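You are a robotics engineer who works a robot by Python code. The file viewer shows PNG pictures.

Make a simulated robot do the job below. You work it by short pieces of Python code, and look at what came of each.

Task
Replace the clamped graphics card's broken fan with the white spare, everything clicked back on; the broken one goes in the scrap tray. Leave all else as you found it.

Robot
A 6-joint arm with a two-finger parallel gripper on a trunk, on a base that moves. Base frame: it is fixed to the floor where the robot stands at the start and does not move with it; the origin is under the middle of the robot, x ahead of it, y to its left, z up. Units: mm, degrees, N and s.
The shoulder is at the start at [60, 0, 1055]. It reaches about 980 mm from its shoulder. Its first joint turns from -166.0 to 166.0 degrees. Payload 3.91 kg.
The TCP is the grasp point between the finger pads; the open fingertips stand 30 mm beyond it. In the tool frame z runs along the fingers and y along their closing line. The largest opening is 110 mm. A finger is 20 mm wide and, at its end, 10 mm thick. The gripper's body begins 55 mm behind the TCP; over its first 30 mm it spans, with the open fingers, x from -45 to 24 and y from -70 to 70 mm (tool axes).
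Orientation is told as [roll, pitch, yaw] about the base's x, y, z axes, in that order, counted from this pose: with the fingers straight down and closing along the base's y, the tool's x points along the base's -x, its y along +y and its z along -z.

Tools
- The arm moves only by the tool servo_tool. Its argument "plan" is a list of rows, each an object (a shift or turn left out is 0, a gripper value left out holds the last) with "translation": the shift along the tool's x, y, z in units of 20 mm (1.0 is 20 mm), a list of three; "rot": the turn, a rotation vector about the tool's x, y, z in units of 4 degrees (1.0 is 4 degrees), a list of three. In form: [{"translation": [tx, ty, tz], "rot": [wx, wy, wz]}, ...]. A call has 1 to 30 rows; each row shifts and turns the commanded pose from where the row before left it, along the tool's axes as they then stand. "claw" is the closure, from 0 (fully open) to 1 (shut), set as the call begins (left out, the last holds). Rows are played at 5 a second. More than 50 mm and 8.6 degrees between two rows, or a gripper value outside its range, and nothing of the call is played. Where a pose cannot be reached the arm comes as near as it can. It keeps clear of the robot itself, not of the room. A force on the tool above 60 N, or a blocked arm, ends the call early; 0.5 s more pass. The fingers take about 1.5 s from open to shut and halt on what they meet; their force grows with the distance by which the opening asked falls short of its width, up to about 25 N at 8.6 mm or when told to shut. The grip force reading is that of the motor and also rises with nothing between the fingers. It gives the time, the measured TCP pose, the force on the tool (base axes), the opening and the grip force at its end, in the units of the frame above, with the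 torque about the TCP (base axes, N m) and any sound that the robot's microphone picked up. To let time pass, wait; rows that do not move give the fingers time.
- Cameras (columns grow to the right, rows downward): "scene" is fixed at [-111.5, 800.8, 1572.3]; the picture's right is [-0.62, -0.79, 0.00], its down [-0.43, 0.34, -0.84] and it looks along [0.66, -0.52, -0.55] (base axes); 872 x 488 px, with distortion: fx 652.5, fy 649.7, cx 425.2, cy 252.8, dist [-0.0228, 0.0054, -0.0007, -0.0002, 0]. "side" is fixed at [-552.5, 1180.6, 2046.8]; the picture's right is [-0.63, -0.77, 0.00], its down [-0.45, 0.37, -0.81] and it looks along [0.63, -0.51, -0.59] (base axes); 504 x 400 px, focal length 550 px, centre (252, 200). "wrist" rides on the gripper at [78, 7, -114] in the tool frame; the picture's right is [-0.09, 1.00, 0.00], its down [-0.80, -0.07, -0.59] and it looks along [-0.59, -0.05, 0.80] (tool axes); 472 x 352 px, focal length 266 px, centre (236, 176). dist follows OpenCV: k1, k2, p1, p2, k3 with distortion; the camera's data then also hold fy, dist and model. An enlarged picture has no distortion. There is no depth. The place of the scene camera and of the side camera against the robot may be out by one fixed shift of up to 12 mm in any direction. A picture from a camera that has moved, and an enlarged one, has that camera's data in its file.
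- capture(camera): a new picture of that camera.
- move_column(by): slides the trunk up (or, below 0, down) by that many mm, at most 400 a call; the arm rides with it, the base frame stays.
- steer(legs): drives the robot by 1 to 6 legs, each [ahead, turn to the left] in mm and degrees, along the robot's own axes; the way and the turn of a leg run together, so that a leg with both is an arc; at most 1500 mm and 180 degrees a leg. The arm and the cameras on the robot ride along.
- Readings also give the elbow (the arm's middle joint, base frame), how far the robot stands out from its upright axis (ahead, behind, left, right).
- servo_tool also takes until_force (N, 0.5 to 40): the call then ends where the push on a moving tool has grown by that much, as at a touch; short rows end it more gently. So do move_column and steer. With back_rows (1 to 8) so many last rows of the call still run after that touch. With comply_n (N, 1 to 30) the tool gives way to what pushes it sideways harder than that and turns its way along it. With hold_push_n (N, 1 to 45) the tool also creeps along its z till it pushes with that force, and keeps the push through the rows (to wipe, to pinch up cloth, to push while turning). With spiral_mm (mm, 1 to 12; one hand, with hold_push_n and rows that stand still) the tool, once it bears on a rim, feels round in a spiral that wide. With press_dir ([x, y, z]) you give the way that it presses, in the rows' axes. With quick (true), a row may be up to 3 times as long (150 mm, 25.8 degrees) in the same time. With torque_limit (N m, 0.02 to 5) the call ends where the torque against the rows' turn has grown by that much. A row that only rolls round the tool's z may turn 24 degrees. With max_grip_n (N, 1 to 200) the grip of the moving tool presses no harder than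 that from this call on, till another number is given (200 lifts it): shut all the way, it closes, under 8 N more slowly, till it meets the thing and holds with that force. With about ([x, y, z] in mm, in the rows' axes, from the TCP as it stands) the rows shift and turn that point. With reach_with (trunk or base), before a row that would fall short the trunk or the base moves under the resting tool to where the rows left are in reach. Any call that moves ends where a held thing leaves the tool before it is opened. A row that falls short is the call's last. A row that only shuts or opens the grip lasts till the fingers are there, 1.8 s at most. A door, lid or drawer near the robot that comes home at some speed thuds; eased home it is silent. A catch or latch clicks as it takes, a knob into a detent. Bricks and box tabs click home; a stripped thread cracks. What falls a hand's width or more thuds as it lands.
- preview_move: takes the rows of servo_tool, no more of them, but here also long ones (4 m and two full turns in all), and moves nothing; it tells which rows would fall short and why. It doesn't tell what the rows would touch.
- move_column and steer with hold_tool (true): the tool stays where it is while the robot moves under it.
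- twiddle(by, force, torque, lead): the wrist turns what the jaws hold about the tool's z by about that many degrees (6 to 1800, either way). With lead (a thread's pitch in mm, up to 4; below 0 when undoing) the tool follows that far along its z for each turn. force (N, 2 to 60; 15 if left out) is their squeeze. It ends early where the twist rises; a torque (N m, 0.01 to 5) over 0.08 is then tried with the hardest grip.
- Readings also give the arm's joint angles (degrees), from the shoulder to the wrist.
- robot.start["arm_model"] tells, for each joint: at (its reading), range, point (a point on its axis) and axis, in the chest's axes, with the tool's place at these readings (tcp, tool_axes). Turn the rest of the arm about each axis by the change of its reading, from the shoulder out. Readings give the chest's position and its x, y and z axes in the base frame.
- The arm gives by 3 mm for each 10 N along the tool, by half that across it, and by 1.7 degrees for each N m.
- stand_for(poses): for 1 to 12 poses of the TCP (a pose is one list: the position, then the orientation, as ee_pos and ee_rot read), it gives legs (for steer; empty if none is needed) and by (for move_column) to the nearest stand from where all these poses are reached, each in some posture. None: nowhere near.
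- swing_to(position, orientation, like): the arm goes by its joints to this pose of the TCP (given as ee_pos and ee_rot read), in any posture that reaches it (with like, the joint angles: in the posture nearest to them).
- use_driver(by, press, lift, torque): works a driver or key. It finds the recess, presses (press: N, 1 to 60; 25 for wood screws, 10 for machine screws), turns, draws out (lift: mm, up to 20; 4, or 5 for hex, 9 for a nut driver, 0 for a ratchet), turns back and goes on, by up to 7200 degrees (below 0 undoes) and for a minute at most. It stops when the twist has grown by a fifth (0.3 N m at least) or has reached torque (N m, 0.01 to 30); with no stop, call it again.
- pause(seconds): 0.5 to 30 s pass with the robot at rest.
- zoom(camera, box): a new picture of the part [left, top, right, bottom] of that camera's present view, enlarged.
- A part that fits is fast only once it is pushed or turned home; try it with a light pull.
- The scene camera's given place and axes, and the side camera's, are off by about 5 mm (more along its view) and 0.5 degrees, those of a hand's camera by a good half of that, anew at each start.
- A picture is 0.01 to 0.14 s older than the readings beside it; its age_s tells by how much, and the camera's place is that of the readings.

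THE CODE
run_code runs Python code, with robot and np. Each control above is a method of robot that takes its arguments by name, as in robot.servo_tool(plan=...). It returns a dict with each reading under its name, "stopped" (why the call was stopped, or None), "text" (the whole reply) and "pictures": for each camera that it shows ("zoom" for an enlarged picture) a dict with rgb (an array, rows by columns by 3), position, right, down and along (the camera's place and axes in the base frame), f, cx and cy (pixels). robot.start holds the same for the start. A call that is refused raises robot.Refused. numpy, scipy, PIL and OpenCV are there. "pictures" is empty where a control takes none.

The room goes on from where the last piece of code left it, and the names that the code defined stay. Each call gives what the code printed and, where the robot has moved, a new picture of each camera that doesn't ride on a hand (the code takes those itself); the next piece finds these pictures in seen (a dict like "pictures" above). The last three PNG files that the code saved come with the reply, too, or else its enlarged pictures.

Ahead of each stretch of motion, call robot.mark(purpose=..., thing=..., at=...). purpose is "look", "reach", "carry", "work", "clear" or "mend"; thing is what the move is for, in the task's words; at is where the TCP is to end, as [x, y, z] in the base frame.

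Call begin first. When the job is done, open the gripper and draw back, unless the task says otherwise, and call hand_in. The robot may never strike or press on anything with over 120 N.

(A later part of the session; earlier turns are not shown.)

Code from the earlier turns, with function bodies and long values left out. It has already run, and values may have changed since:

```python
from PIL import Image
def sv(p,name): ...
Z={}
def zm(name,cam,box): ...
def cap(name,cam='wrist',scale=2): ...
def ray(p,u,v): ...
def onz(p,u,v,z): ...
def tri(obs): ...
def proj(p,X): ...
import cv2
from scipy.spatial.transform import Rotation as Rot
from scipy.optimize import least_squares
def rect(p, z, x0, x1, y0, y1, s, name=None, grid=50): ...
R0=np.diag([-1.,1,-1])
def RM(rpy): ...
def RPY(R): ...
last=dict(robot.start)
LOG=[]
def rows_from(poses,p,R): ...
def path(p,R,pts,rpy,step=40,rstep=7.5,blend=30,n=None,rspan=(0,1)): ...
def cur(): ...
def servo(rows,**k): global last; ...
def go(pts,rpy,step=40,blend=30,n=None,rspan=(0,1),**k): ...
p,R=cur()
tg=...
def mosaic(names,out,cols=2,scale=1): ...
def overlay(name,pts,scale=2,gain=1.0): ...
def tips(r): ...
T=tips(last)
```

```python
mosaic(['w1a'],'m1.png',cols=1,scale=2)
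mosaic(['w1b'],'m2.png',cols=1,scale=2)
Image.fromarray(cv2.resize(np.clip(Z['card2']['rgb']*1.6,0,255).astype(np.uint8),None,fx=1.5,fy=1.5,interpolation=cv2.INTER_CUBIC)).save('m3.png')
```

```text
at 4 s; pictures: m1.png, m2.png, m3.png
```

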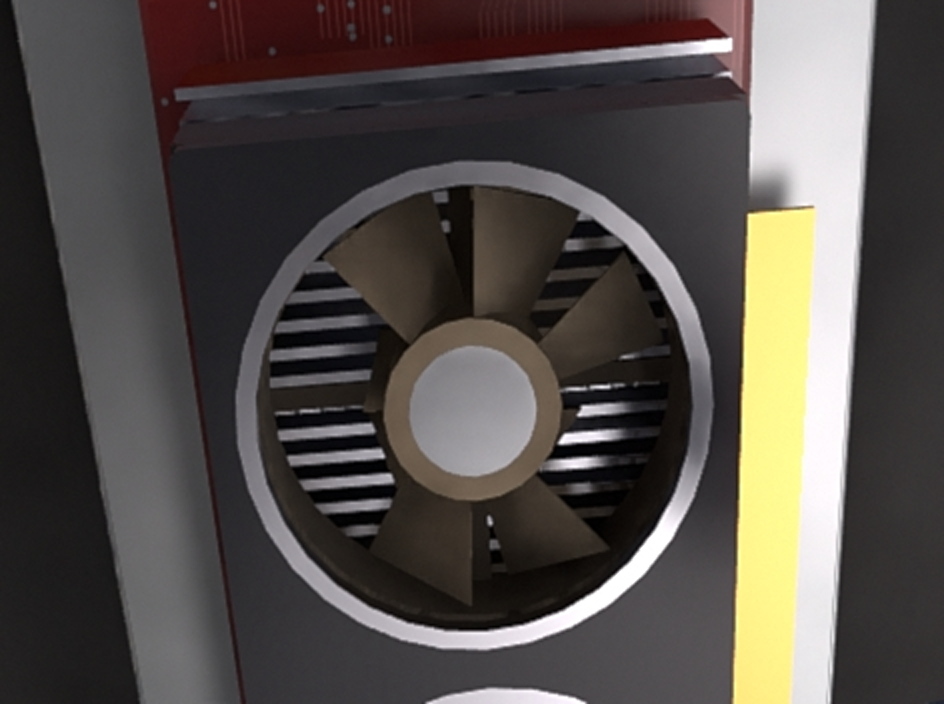

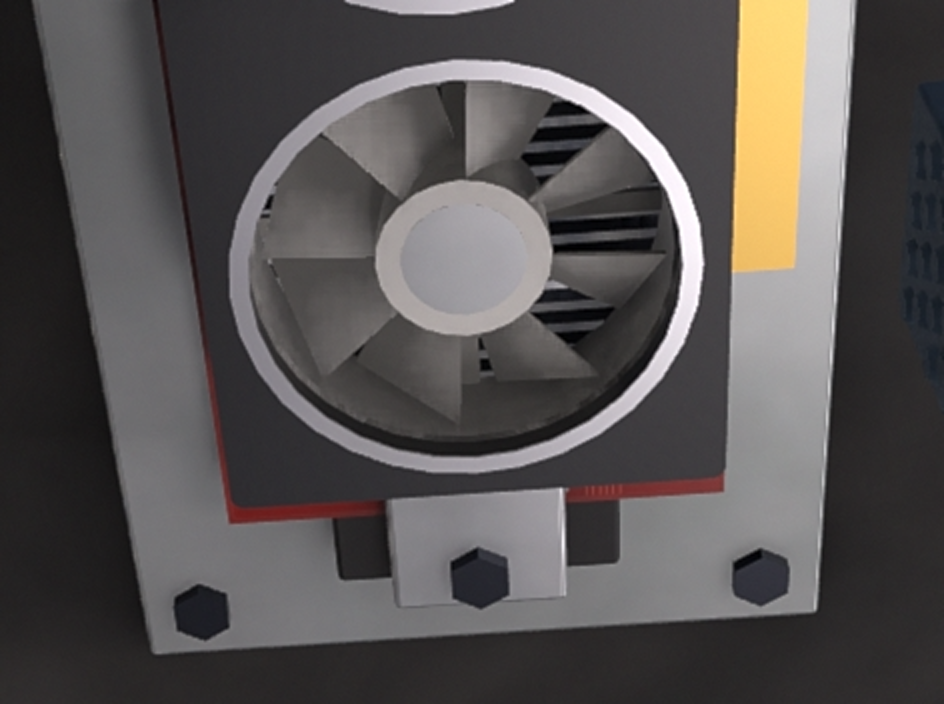

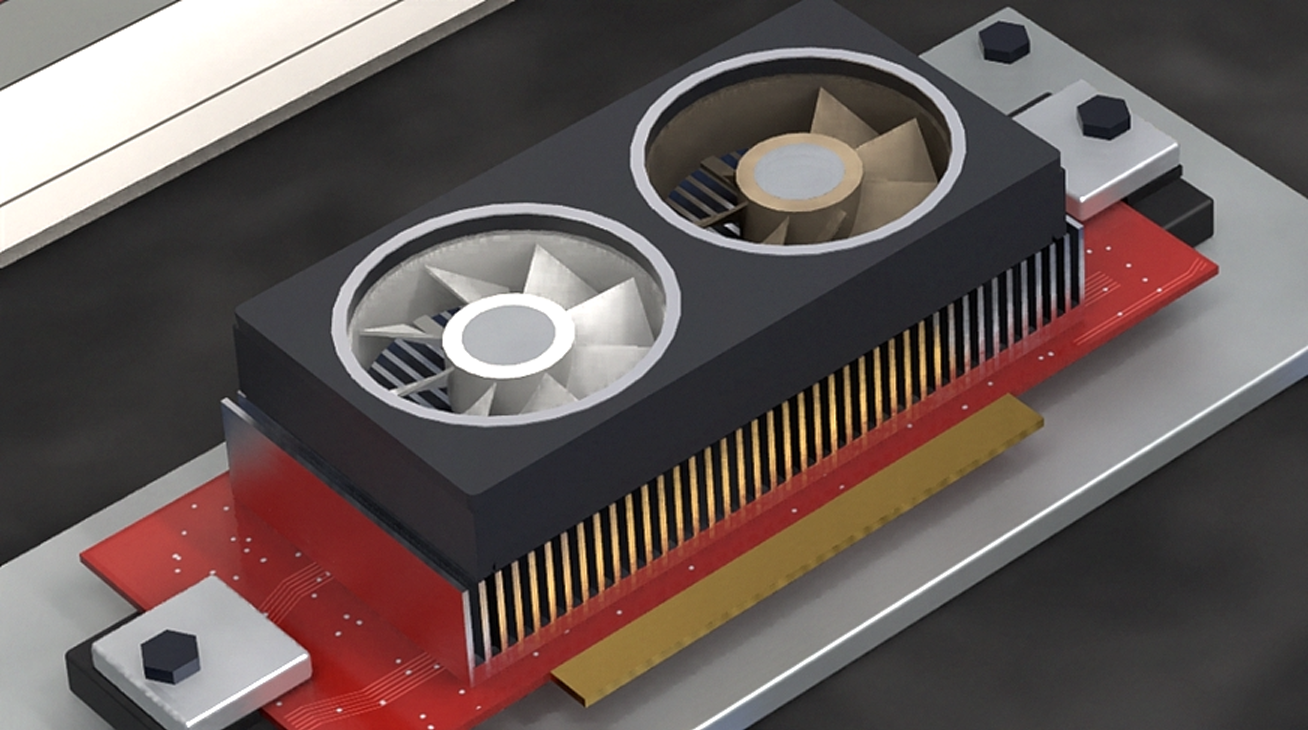

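```python
VIEW={}  # picture name -> (kind, arm state)
ST={'s0':robot.start,'s1':LOG[0]}
for n in ['w0','w0spare','w0card']: VIEW[n]=('w','s0')
for n in ['w1','w1s','w1a','w1b','w1fl','w1fr']: VIEW[n]=('w','s1')
for n in ['card','card2','spare','tray','grip0','table']: VIEW[n]=('s','s0')
for n in ['grip1','grip1z']: VIEW[n]=('s','s1')
OBS=[]
def ob(pt,pic,u,v,sc=1,sig=1.0): OBS.append((pt,pic,u/sc,v/sc,sig))
for k,(a,b) in enumerate([((368,146),(169,299)),((542,221),(136,135)),((433,315),(313,81)),((256,236),(335,251)),((398,231),(237,193.5))]):
    ob('sp%d'%k,'spare',*a,sig=1.5);ob('sp%d'%k,'w0spare',*b)
for k,(a,b) in enumerate([((709,156),(315,87)),((574,67),(263,296)),((614,98),(356,208)),((659,159),(389,101))]):
    ob('c%d'%k,'card',*a);ob('c%d'%k,'w0card',*b,sig=1.5)
ob('c1','card2',1004,37,1.5);ob('c2','card2',1104,111,1.5);ob('c3','card2',1218,268,1.5)
ob('hubB','card2',798,170,1.5);ob('hubB','w1a',473,412,2)
ob('hubW','card2',509,335,1.5);ob('hubW','w1b',464,259,2)
ob('b4','card',152,305);ob('b4','w1b',202,616,2)
ob('b5','card',283,420);ob('b5','w1b',762,581,2)
ob('b6','card2',170,650,1.5);ob('b6','w1b',480,583,2)
ob('pcb','card2',80,555,1.5);ob('pcb','w1b',229,524,2)
ob('sh0','card2',232,309,1.5,2);ob('sh0','w1b',233,508,2,1.5)
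ob('sh1','card2',474,496,1.5,2);ob('sh1','w1b',725,476,2,1.5)
ob('sh2','card2',1062,152,1.5,2);ob('sh2','w1a',750,97,2,1.5)
ob('sh3','card2',820,-8,1.5,3);ob('sh3','w1a',170,150,2,1.5)
ob('hs2','card2',1083,226,1.5,2);ob('hs2','w1a',732,38,2,1.5)
ob('g0','card2',1044,421,1.5,2);ob('g0','w1a',814,209,2,1.5)
ob('g1','card2',586,700,1.5,2);ob('g1','w1b',795,268,2,1.5)
TOOLPT={'fL+':lambda w:[10,-w/2,30],'fL-':lambda w:[-10,-w/2,30],'fR+':lambda w:[10,w/2,30],'fR-':lambda w:[-10,w/2,30]}
ob('fL+','w1fl',364,112,1.5,4);ob('fL-','w1fl',436,374,1.5,4);ob('fR+','w1fr',936-708,100,1.5,4);ob('fR-','w1fr',915-708,385,1.5,4)
ob('fL-','grip0',467,327,1,2);ob('fL+','grip0',513,346,1,2);ob('fR+','grip0',299,433,1,2)
ob('fL-','grip1z',208,251,1,3);ob('fL+','grip1z',287,212,1,3)
for k,(a,b) in enumerate([((574,101),(151,481)),((535,114),(290,473)),((433,148),(642,451)),((390,162),(794,442))]):
    ob('scr%d'%k,'grip0',*a,1,1.5);ob('scr%d'%k,'w0',*b,2,1.0)
def camfix(pic,sd,wd,ad):
    kind,st=VIEW[pic];p=dict(Z[pic]);A=np.array([p['right'],p['down'],p['along']]).T
    d=sd if kind=='s' else wd
    o=np.array(p['position'])+A@d[:3];A=A@Rot.from_rotvec(d[3:],degrees=True).as_matrix()
    if kind=='w' and st in ad:
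        e=np.array(ST[st]['ee_pos']);Q=Rot.from_rotvec(ad[st][3:],degrees=True).as_matrix()
        o=e+ad[st][:3]+Q@(o-e);A=Q@A
    p['position']=o;p['right'],p['down'],p['along']=A.T
    return p
LEVEL=[['sp0','sp1','sp2','sp3'],['c0','c1','b4','b5'],['c2','b6'],['c3','pcb'],['hubB','hubW'],['sh0','sh1','sh2','sh3'],['g0','g1']]
def bundle():
    global SD,WD,AD,PT
    names=sorted({o[0] for o in OBS if o[0] not in TOOLPT and not o[0].startswith('scr')});sts=list(ST)
    X0=[tri([(Z[o[1]],o[2],o[3]) for o in OBS if o[0]==n])[0] for n in names]
    def un(x):
        return x[:6],x[6:12],x[12:16],{s:x[16+6*i:22+6*i] for i,s in enumerate(sts)},dict(zip(names,x[16+6*len(sts):].reshape(-1,3)))
    def res(x):
        sd,wd,sc,ad,pt=un(x);cams={n:camfix(n,sd,wd,ad) for n in {o[1] for o in OBS}};r=[]
        for n,pic,u,v,sig in OBS:
            if n in pt: X=pt[n]
            else:
                st=VIEW[pic][1];s=ST[st]
                loc=TOOLPT[n](s['grip_width']) if n in TOOLPT else [sc[0],[-sc[2],-sc[3],sc[3],sc[2]][int(n[3])],sc[1]]
                X=np.array(s['ee_pos'])+ad[st][:3]+Rot.from_rotvec(ad[st][3:],degrees=True).as_matrix()@RM(s['ee_rot'])@np.array(loc)
            r+=list((proj(cams[pic],X)-[u,v])/sig)
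        r+=list(sd[:3]/9)+list(sd[3:]/.4)+list(wd[:3]/2)+list(wd[3:]/.25)
        for s in sts: r+=list(ad[s][:3]/.6)+list(ad[s][3:]/.1)
        for g in LEVEL:
            z=np.array([pt[n][2] for n in g]);r+=list((z-z.mean())/.15)
        return np.array(r)
    x0=np.r_[np.zeros(12),[20,-62,55,35],np.zeros(6*len(sts)),np.ravel(X0)]
    s=least_squares(res,x0,loss='soft_l1',f_scale=2)
    SD,WD,sc,AD,PT=un(s.x);print('cost',s.cost,'n',len(s.fun),len(x0));print('scene',SD,'wrist',WD,sc);print(AD)
    sg=np.sqrt(np.diag(np.linalg.inv(s.jac.T@s.jac)));SG=un(sg)[4]
    for n in names: print(n,PT[n],SG[n])
    for o,e in zip(OBS,s.fun[:2*len(OBS)].reshape(-1,2)):
        if np.linalg.norm(e)>2: print('res',o,e)
bundle()
def ang(a,b): d=PT[b]-PT[a];return round(float(np.degrees(np.arctan2(d[1],d[0]))),2),round(float(np.linalg.norm(d)),2)
for a,b in [('hubB','hubW'),('sh2','sh1'),('sh3','sh0'),('sh1','sh0'),('sh2','sh3'),('c0','b5'),('c1','b4'),('c2','b6'),('sp1','sp2'),('sp0','sp3'),('sp1','sp0'),('sp2','sp3')]: print(a,b,ang(a,b))
print(np.mean([PT['sh%d'%i] for i in range(4)],0),(PT['hubB']+PT['hubW'])/2)
```

```text
cost 22.69610574151957 n 172 94
scene [-1.7   4.15  1.23 -0.46  0.28 -0.15] wrist [ 0.1   1.52 -1.63 -0.02  0.02 -0.33] [ 21.54 -64.67  45.39  24.91]
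{'s0': array([-0.43,  0.57,  0.45,  0.1 , -0.03,  0.11]), 's1': array([ 0.43, -0.58, -0.43, -0.05, -0.01,  0.01])}
b4 [514.49 553.17 967.25] [0.87 1.   0.92]
b5 [433.5  544.62 967.27] [0.84 0.95 0.91]
b6 [475.47 534.27 982.33] [0.8  0.91 0.86]
c0 [455.18 334.57 967.27] [0.74 0.74 0.91]
c1 [536.15 342.73 967.22] [0.82 0.77 0.92]
c2 [493.93 353.34 982.29] [0.73 0.72 0.87]
c3 [459.53 356.83 974.03] [0.7  0.71 0.89]
g0 [446.59 401.09 974.56] [0.71 0.73 0.9 ]
g1 [437.79 488.96 974.58] [0.78 0.86 0.9 ]
hs2 [461.43 382.05 993.54] [0.68 0.69 0.96]
hubB [ 486.98  416.65 1005.09] [0.66 0.69 0.78]
hubW [ 481.36  471.92 1004.97] [0.7  0.78 0.78]
pcb [509.74 530.98 974.12] [0.82 0.92 0.89]
sh0 [ 506.84  503.13 1009.05] [0.79 0.89 0.8 ]
sh1 [ 450.33  497.08 1009.06] [0.76 0.86 0.8 ]
sh2 [ 461.58  385.38 1009.1 ] [0.67 0.68 0.8 ]
sh3 [ 517.78  391.17 1009.08] [0.71 0.71 0.81]
sp0 [466.77 148.82 971.2 ] [0.74 0.72 0.89]
sp1 [427.64 140.48 971.22] [0.71 0.71 0.88]
sp2 [419.18 179.57 971.25] [0.68 0.68 0.87]
sp3 [458.21 187.98 971.22] [0.7  0.68 0.88]
sp4 [443.04 164.22 970.45] [0.71 0.7  0.94]
res ('fR+', 'w1fr', 152.0, 66.66666666666667, 4) [-1.83  1.14]
res ('fR-', 'w1fr', 138.0, 256.6666666666667, 4) [-1.94  0.72]
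hubB hubW (95.8, 55.55)
sh2 sh1 (95.75, 112.26)
sh3 sh0 (95.58, 112.49)
sh1 sh0 (6.12, 56.83)
sh2 sh3 (5.89, 56.5)
c0 b5 (95.89, 211.16)
c1 b4 (95.87, 211.55)
c2 b6 (95.83, 181.86)
sp1 sp2 (102.21, 39.99)
sp0 sp3 (102.33, 40.09)
sp1 sp0 (12.02, 40.0)
sp2 sp3 (12.16, 39.92)
[ 484.13  444.19 1009.07] [ 484.17  444.28 1005.03]
at 4 s; pictures: none, as the robot has not moved
```

```python
YAW=95.85
SH=np.array([484.15,444.25,1027.5])
robot.mark(purpose='reach',thing='graphics card shroud',at=SH.tolist())
r=go([SH+[0,0,25],SH],[0,0,YAW],step=16,claw=0.35)
ST['s2']=r
import io,contextlib
def qz(name,cam,box,st=None):
    p=robot.zoom(camera=cam,box=box)['pictures']['zoom'];Z[name]=p
    if st: VIEW[name]=('w' if cam=='wrist' else 's',st)
    return p
def show(name,out=None,scale=2,gain=1):
    Image.fromarray(cv2.resize(np.clip(Z[name]['rgb']*float(gain),0,255).astype(np.uint8),None,fx=scale,fy=scale,interpolation=cv2.INTER_CUBIC)).save((out or name)+'.png')
cap('w2');VIEW['w2']=('w','s2')
qz('w2s','wrist',[150,25,330,225],'s2');show('w2s')
qz('s2z','scene',[300,280,420,370],'s2');show('s2z',scale=1.3,gain=1.5)
```

```text
clock: 5.8
ee_pos: [483.1, 444.3, 1026.3]
ee_rot: [-0.1, 0.2, 96.0]
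force: [-0.3, 0.1, -0.2]
ft_torque: [-0.01, -0.01, 0.04]
grip_width: 72.1
grip_force: 0.2
joint angles: [-46.4, 35.7, 0.0, 80.0, -0.2, 64.5, -49.5]
elbow: [241.0, 190.4, 1357.1]
joints allow a turn about the tool's z of: [220.0, -120.0]
trunk travel left (down, up): [-480.0, 130.0]
robot x, y, heading: [-0.8, -2.9, -0.1]
stands out: [542.0, 260.0, 500.0, 263.0]
chest position: [0.4, -0.8, 1054.7]
chest axes: [[1.0, 0.0, -0.0001], [0.0, 1.0, -0.0001], [0.0001, 0.0001, 1.0]]
w2 {'position': array([ 484.9,  364.8, 1140.3]), 'right': array([-1.  , -0.01, -0.  ]), 'down': array([-0.01,  0.81,  0.59]), 'along': array([-0.01,  0.59, -0.81]), 'f': 266.0, 'cx': 236.0, 'cy': 176.0, 'age_s': 0.082}
at 6 s; pictures: scene, side, w2.png, w2s.png, s2z.png
```

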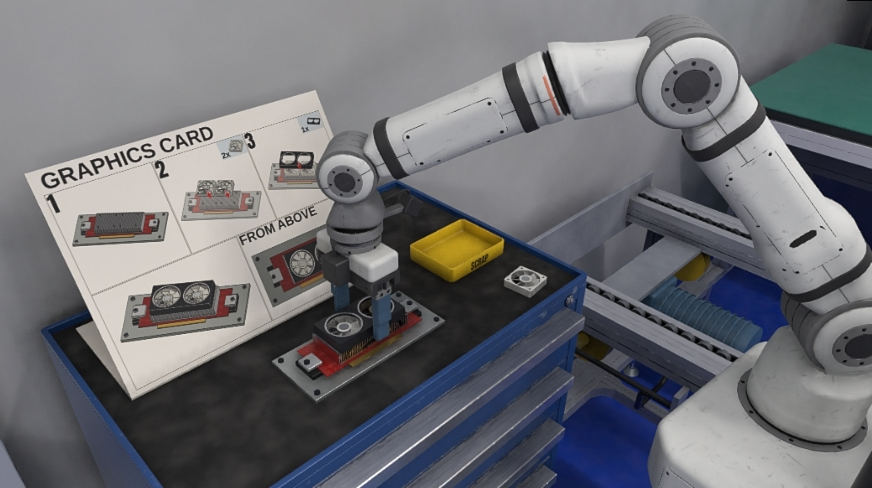

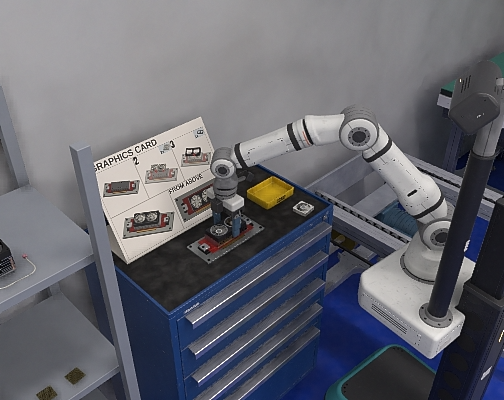

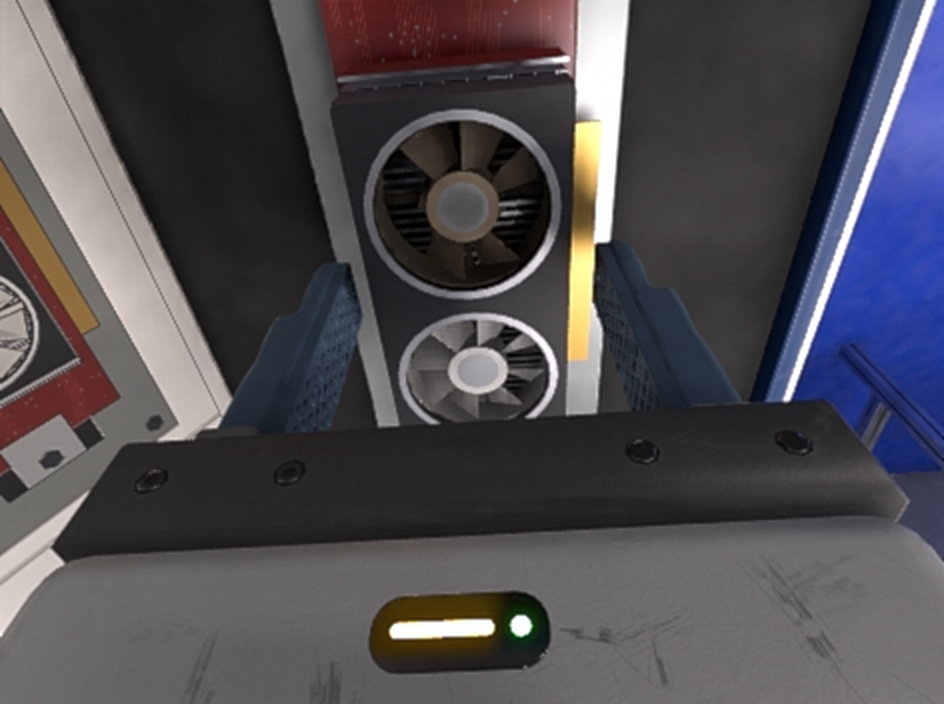

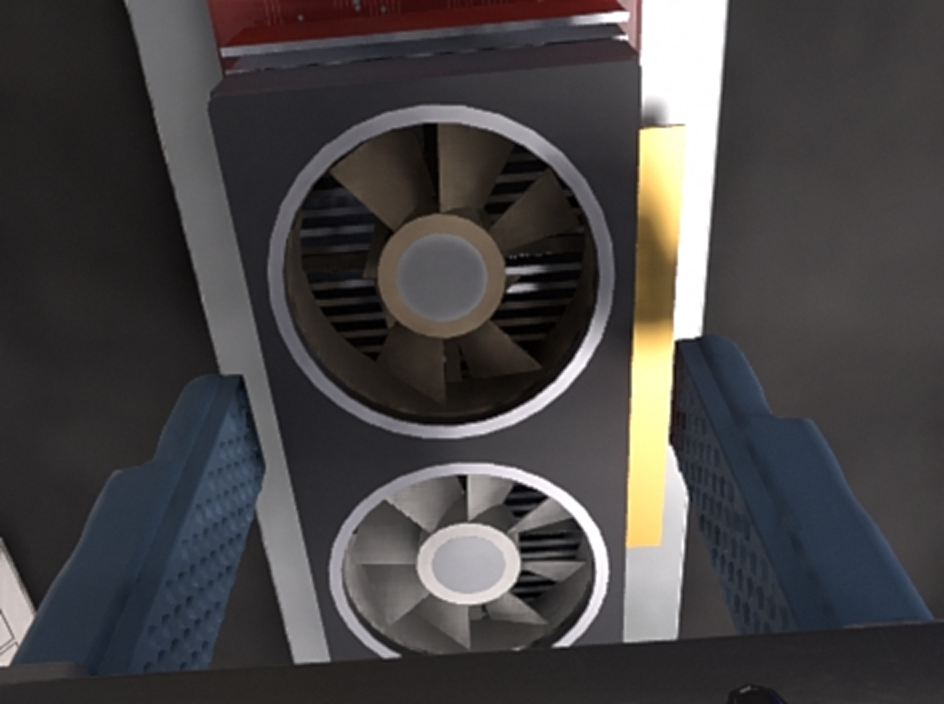

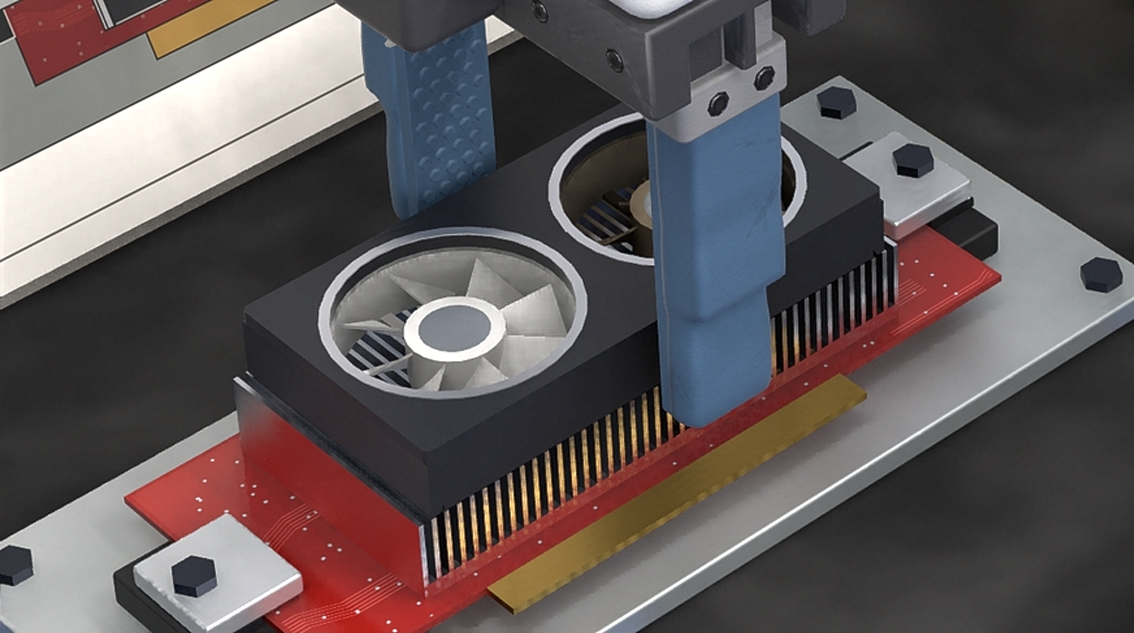

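```python
np.set_printoptions(precision=4,suppress=True)
for n in ['w0','w1','w2']:
    s=ST[VIEW[n][1]];R=RM(s['ee_rot']);p=Z[n]
    print(R.T@(p['position']-np.array(s['ee_pos'])),(R.T@np.array([p['right'],p['down'],p['along']]).T).T.ravel())
np.set_printoptions(precision=2,suppress=True)
MP=np.array([78,7,-114.]);MR=Rot.from_matrix([RM(ST[VIEW[n][1]]['ee_rot']).T@np.array([Z[n]['right'],Z[n]['down'],Z[n]['along']]).T for n in ['w0','w1','w2']]).mean().as_matrix()
def armpose(st,ad=None):
    ad=AD if ad is None else ad
    s=ST[st];d=ad.get(st,np.zeros(6))
    return np.array(s['ee_pos'])+d[:3],Rot.from_rotvec(d[3:],degrees=True).as_matrix()@RM(s['ee_rot'])
def camfix(pic,sd,wd,ad):
    kind,st=VIEW[pic];p=dict(Z[pic])
    if kind=='s':
        A=np.array([p['right'],p['down'],p['along']]).T;o=np.array(p['position']);d=sd
    else:
        e,R=armpose(st,ad);A=R@MR;o=e+R@MP;d=wd
    o=o+A@d[:3];A=A@Rot.from_rotvec(d[3:],degrees=True).as_matrix()
    p['position']=o;p['right'],p['down'],p['along']=A.T
    return p
def CF(pic): return camfix(pic,SD,WD,AD)
ob('hubB','w2s',442,279,2);ob('hubW','w2s',469,565,2);ob('sh2','w2s',641,58,2,1.5);ob('sh3','w2s',208,99,2,1.5);ob('hs2','w2s',628,11,2,1.5)
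ob('g0','w2s',685,126,2,1);ob('g1','w2s',661,545,2,1)
ob('fL+','w2s',243,374,2,1.5);ob('fR+','w2s',675,340,2,1.5)
bundle()
e,R=armpose('s2');print(e,RPY(R))
for n in ['hubB','hubW','sh0','sh1','sh2','sh3','hs2']: print(n,R.T@(PT[n]-e))
```

```text
[  78.4    6.  -113.4] [-0.0891  0.996  -0.0003 -0.8003 -0.0718 -0.5953 -0.593  -0.0528  0.8035]
[  79.988     6.8643 -111.5336] [-0.0893  0.996  -0.001  -0.8007 -0.0723 -0.5947 -0.5923 -0.0523  0.8039]
[  79.6501    6.3214 -113.7339] [-0.09    0.9959 -0.0012 -0.8008 -0.0731 -0.5944 -0.5921 -0.0527  0.8041]
cost 16.4596535648779 n 196 100
scene [-2.51  6.66  1.78 -0.35  0.32 -0.01] wrist [-1.33 -1.3  -1.25 -0.08  0.29 -0.18] [ 23.08 -63.34  45.44  24.93]
{'s0': array([ 0.08,  0.63,  0.27,  0.08, -0.04,  0.04]), 's1': array([ 0.03, -0.21, -0.76, -0.02, -0.01,  0.01]), 's2': array([-0.11, -0.39,  0.44, -0.  ,  0.01, -0.02])}
b4 [513.85 553.68 967.75] [0.67 0.79 0.83]
b5 [432.82 545.39 967.77] [0.66 0.72 0.82]
b6 [474.87 534.93 982.71] [0.61 0.68 0.78]
c0 [454.18 335.82 967.78] [0.64 0.62 0.82]
c1 [535.03 343.76 967.75] [0.7  0.64 0.83]
c2 [492.89 354.44 982.71] [0.61 0.57 0.79]
c3 [458.55 358.02 974.45] [0.58 0.56 0.8 ]
g0 [446.14 401.78 974.64] [0.51 0.51 0.79]
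g1 [437.18 489.77 974.68] [0.58 0.65 0.78]
hs2 [460.99 382.68 993.33] [0.49 0.5  0.87]
hubB [ 486.53  417.28 1005.03] [0.46 0.5  0.69]
hubW [ 480.92  472.55 1004.93] [0.5  0.57 0.68]
pcb [509.15 531.54 974.52] [0.62 0.71 0.8 ]
sh0 [ 506.44  503.75 1009.07] [0.6  0.69 0.72]
sh1 [ 449.82  497.88 1009.08] [0.59 0.66 0.72]
sh2 [ 461.21  385.98 1009.09] [0.48 0.5  0.72]
sh3 [ 517.37  391.81 1009.08] [0.52 0.52 0.72]
sp0 [465.41 150.33 971.43] [0.67 0.67 0.79]
sp1 [426.39 142.07 971.44] [0.65 0.67 0.79]
sp2 [418.04 181.05 971.46] [0.61 0.62 0.78]
sp3 [456.98 189.4  971.45] [0.62 0.62 0.79]
sp4 [441.79 165.71 970.68] [0.65 0.64 0.85]
[ 482.99  443.91 1026.74] [-0.09  0.2  95.98]
hubB [26.78 -0.72 21.8 ]
hubW [-28.78  -0.9   21.71]
sh0 [-57.12 -29.54  17.51]
sh1 [-57.19  27.38  17.41]
sh2 [55.28 27.72 17.8 ]
sh3 [ 55.34 -28.74  17.89]
hs2 [58.49 28.31 33.57]
at 6 s; pictures: none, as the robot has not moved
```

```python
def row(t=(0,0,0),r=(0,0,0)): return {'translation':[float(v)/20 for v in t],'rot':[float(v)/4 for v in r]}
def servo(rows,**k):
    global last
    r=robot.servo_tool(plan=rows,**k);last=r;LOG.append(r)
    print('\n'.join(l for l in r['text'].split('\n') if not l.startswith(('elbow','joints allow','trunk','robot x','stands','chest'))));return r
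r=servo([row((0,-0.7,0))]+[row()]*4,claw=1.0)
ST['s3']=r
qz('w3s','wrist',[150,25,330,225],'s3');show('w3s')
qz('s3z','scene',[300,280,420,370],'s3');show('s3z',scale=1.3,gain=1.5)
```

```text
clock: 7.3
ee_pos: [484.8, 443.1, 1026.7]
ee_rot: [0.2, -0.4, 95.9]
force: [0.9, 1.3, -0.7]
mean force: [1.58, 1.98, -0.16]
ft_torque: [0.07, -0.01, -0.01]
grip_width: 56.5
grip_force: 24.1
joint angles: [-46.1, 35.6, 0.0, 80.1, 0.4, 64.4, -50.0]
at 7 s; pictures: scene, side, w3s.png, s3z.png
```

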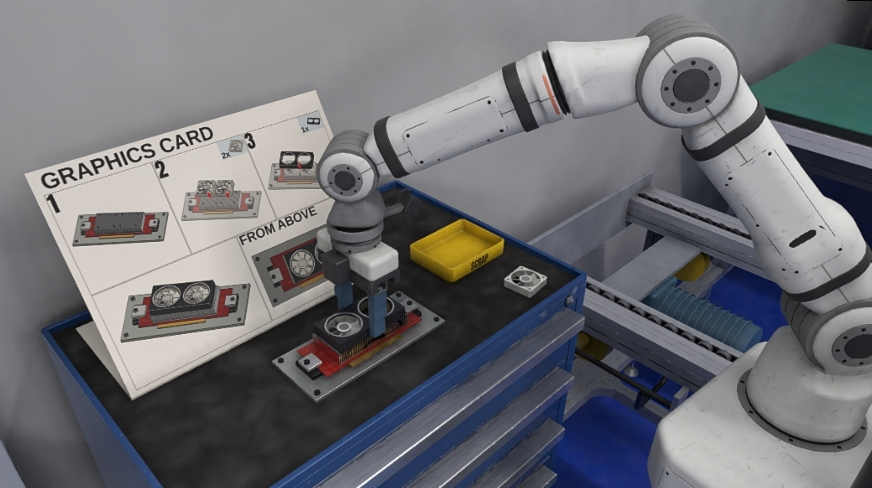

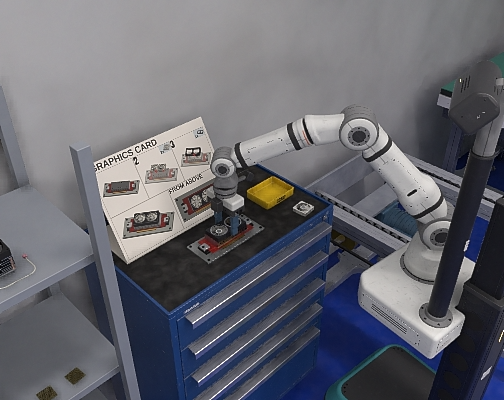

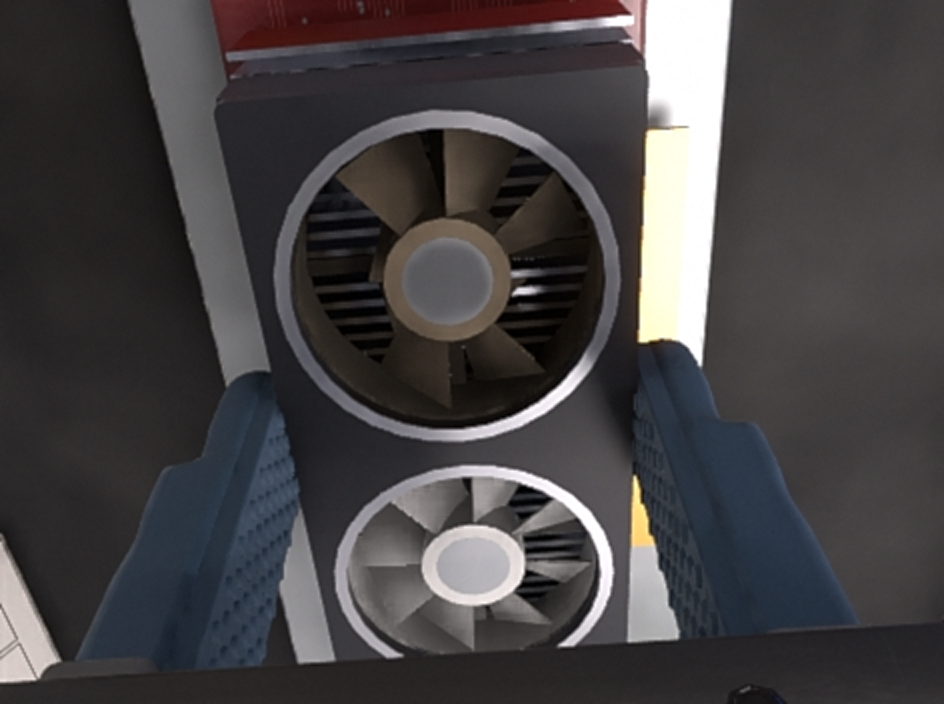

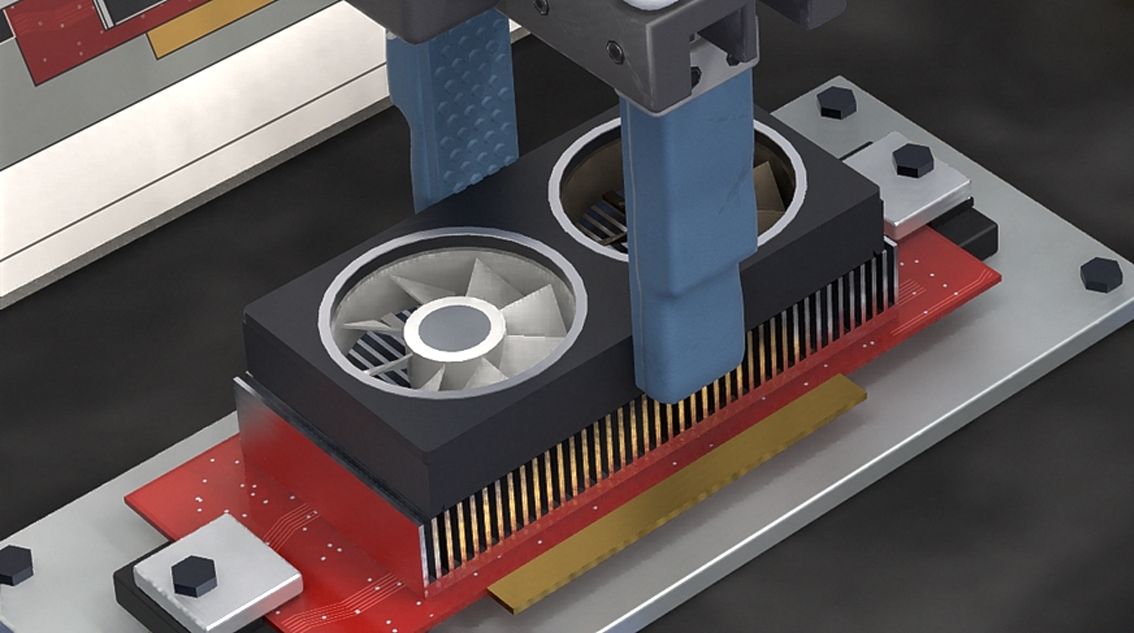

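```python
robot.mark(purpose='work',thing='graphics card shroud',at=[484,444,1059])
r=servo([row((0,0,-2))]*7+[row((0,0,-3)),row((0,0,-5)),row((0,0,-5)),row((0,0,-5))],until_force=32)
ST['s4']=r
qz('w4s','wrist',[150,25,330,225],'s4');show('w4s')
qz('s4z','scene',[300,270,420,370],'s4');show('s4z',scale=1.3,gain=1.5)
```

```text
clock: 10.0
ee_pos: [487.7, 443.4, 1060.3]
ee_rot: [0.3, -0.1, 95.9]
force: [-0.7, 0.3, -0.3]
ft_torque: [0.01, 0.0, 0.02]
grip_width: 56.5
grip_force: 24.7
joint angles: [-46.0, 34.3, 0.0, 76.8, 0.3, 69.0, -50.0]
heard: pop
at 10 s; pictures: scene, side, w4s.png, s4z.png
```

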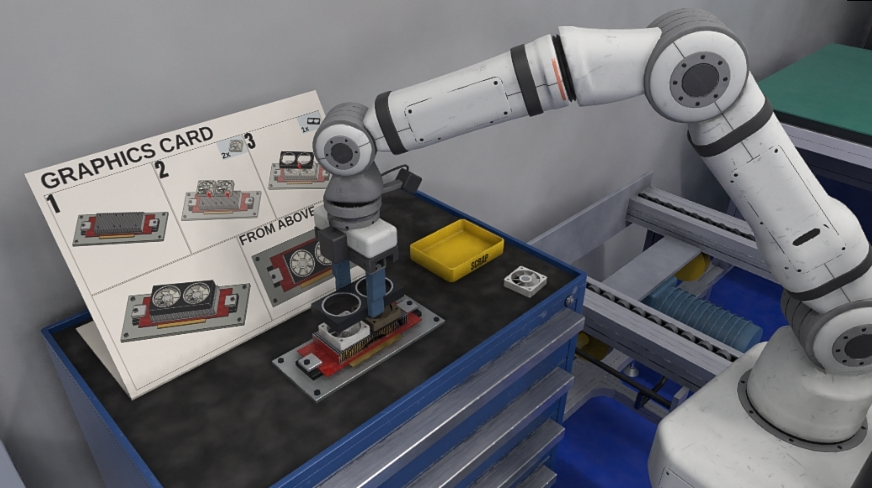

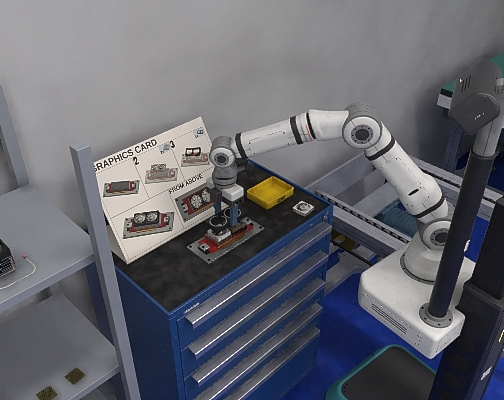

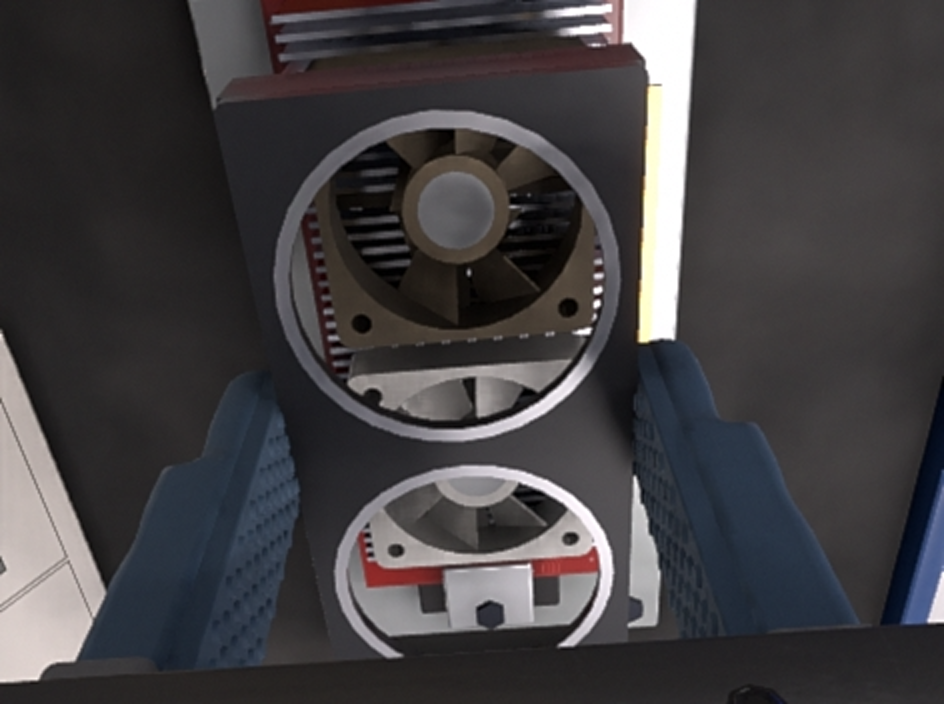

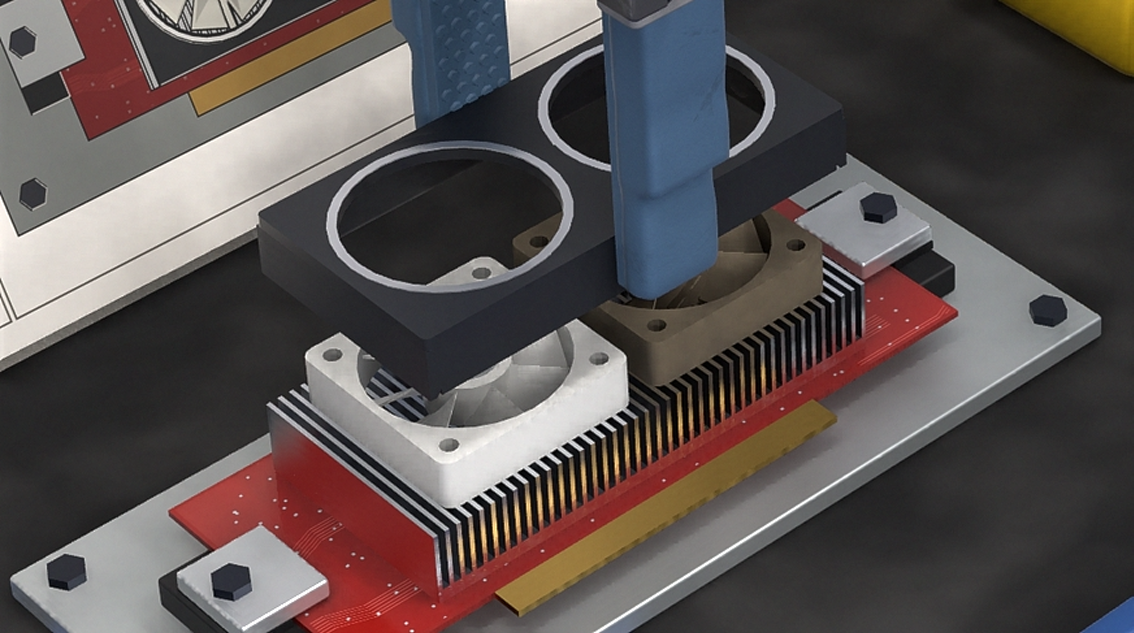

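```python
robot.mark(purpose='carry',thing='graphics card shroud',at=[432,630,994])
r=go([(468,545,1064),(432,630,1056),(432,630,1005)],[0,0,YAW],step=30,blend=30)
r=servo([row((0,0,1.5))]*12,until_force=2.5)
ST['s5']=r
qz('w5s','wrist',[150,25,330,225],'s5');show('w5s')
qz('s5z','scene',[170,340,340,480],'s5');show('s5z',scale=1.3,gain=1.7)
```

```text
clock: 12.5
ee_pos: [429.9, 631.3, 1004.0]
ee_rot: [-0.1, -0.4, 95.9]
force: [0.2, 1.2, -1.0]
ft_torque: [-0.01, 0.01, 0.0]
grip_width: 56.5
grip_force: 25.4
joint angles: [-59.6, 58.1, 0.0, 41.6, 0.2, 80.0, -36.4]
clock: 15.2
ee_pos: [430.7, 631.5, 992.7]
ee_rot: [-0.3, -0.2, 95.9]
force: [0.4, -0.7, 0.6]
ft_torque: [0.1, 0.05, 0.0]
grip_width: 56.5
grip_force: 24.7
joint angles: [-59.6, 58.3, 0.0, 42.9, -0.2, 78.5, -36.3]
stopped in row 11: the force on the tool changed by as much as was asked; the commanded pose now lies on the row's line, as far along as the tool got
at 15 s; pictures: scene, side, w5s.png, s5z.png
```

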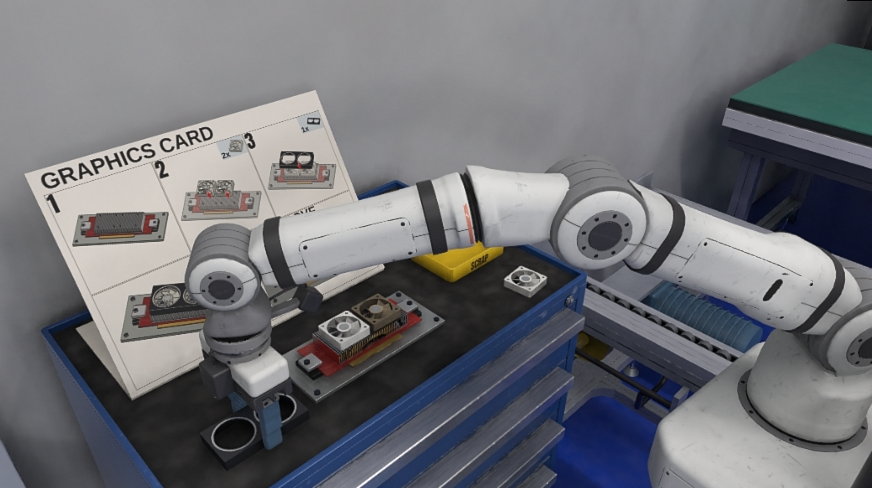

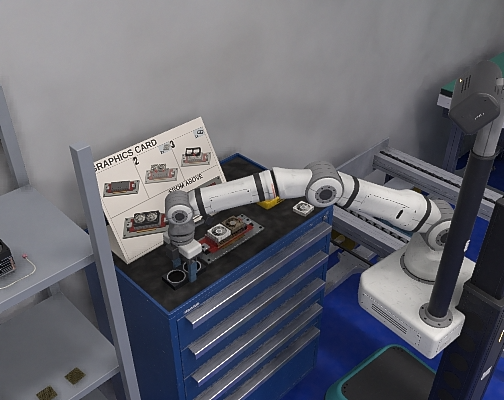

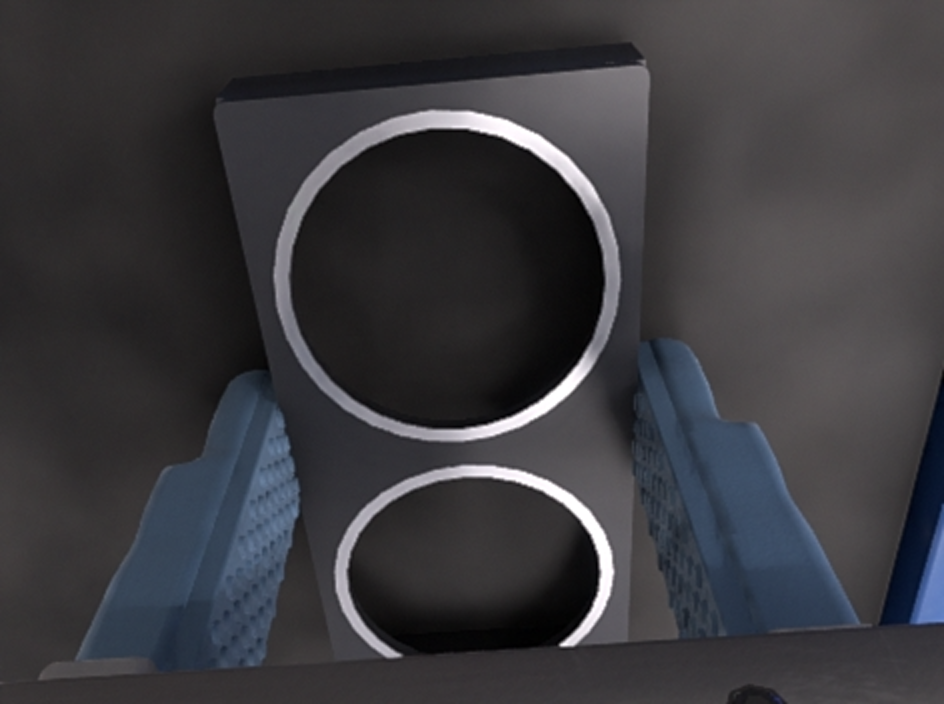

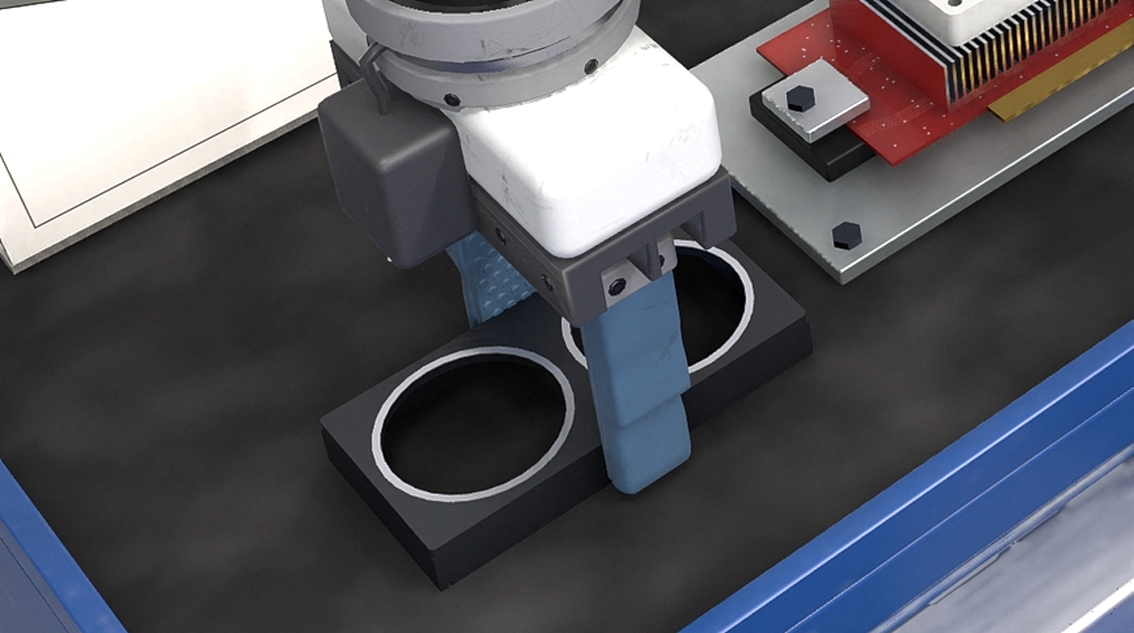

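```python
qz('s5fans','scene',[305,290,415,365],'s5')
robot.mark(purpose='clear',thing='graphics card shroud',at=[431,631,993])
r=servo([row()],claw=0.35)
ST['s6']=r;qz('w6s','wrist',[150,25,330,225],'s6')
FB=np.array([486.5,417.3,1027.0])
robot.mark(purpose='reach',thing='broken fan',at=FB.tolist())
r=go([(431,631,1062),FB+[0,0,35],FB],[0,0,YAW],step=28,blend=28)
ST['s7']=r
qz('w7s','wrist',[170,70,310,190],'s7');show('w7s',gain=1.3)
qz('w7f','wrist',[130,0,350,215],'s7');show('w7f',gain=1.3)
show('s5fans',scale=1.5,gain=1.5)
```

```text
clock: 16.0
ee_pos: [430.9, 631.6, 992.3]
ee_rot: [-0.3, -0.2, 95.9]
force: [-0.8, 0.1, -0.4]
mean force: [-0.2, -0.19, 0.46]
ft_torque: [0.02, -0.02, -0.02]
grip_width: 71.8
grip_force: 0.1
joint angles: [-59.6, 58.3, 0.0, 42.9, -0.2, 78.5, -36.3]
clock: 19.3
ee_pos: [485.4, 415.7, 1028.4]
ee_rot: [0.0, 0.0, 95.8]
force: [-0.5, -0.4, -0.5]
ft_torque: [0.01, 0.02, 0.0]
grip_width: 71.8
grip_force: 0.1
joint angles: [-44.3, 32.9, 0.0, 84.6, -0.1, 62.6, -51.5]
at 19 s; pictures: scene, side, w7s.png, w7f.png, s5fans.png
```

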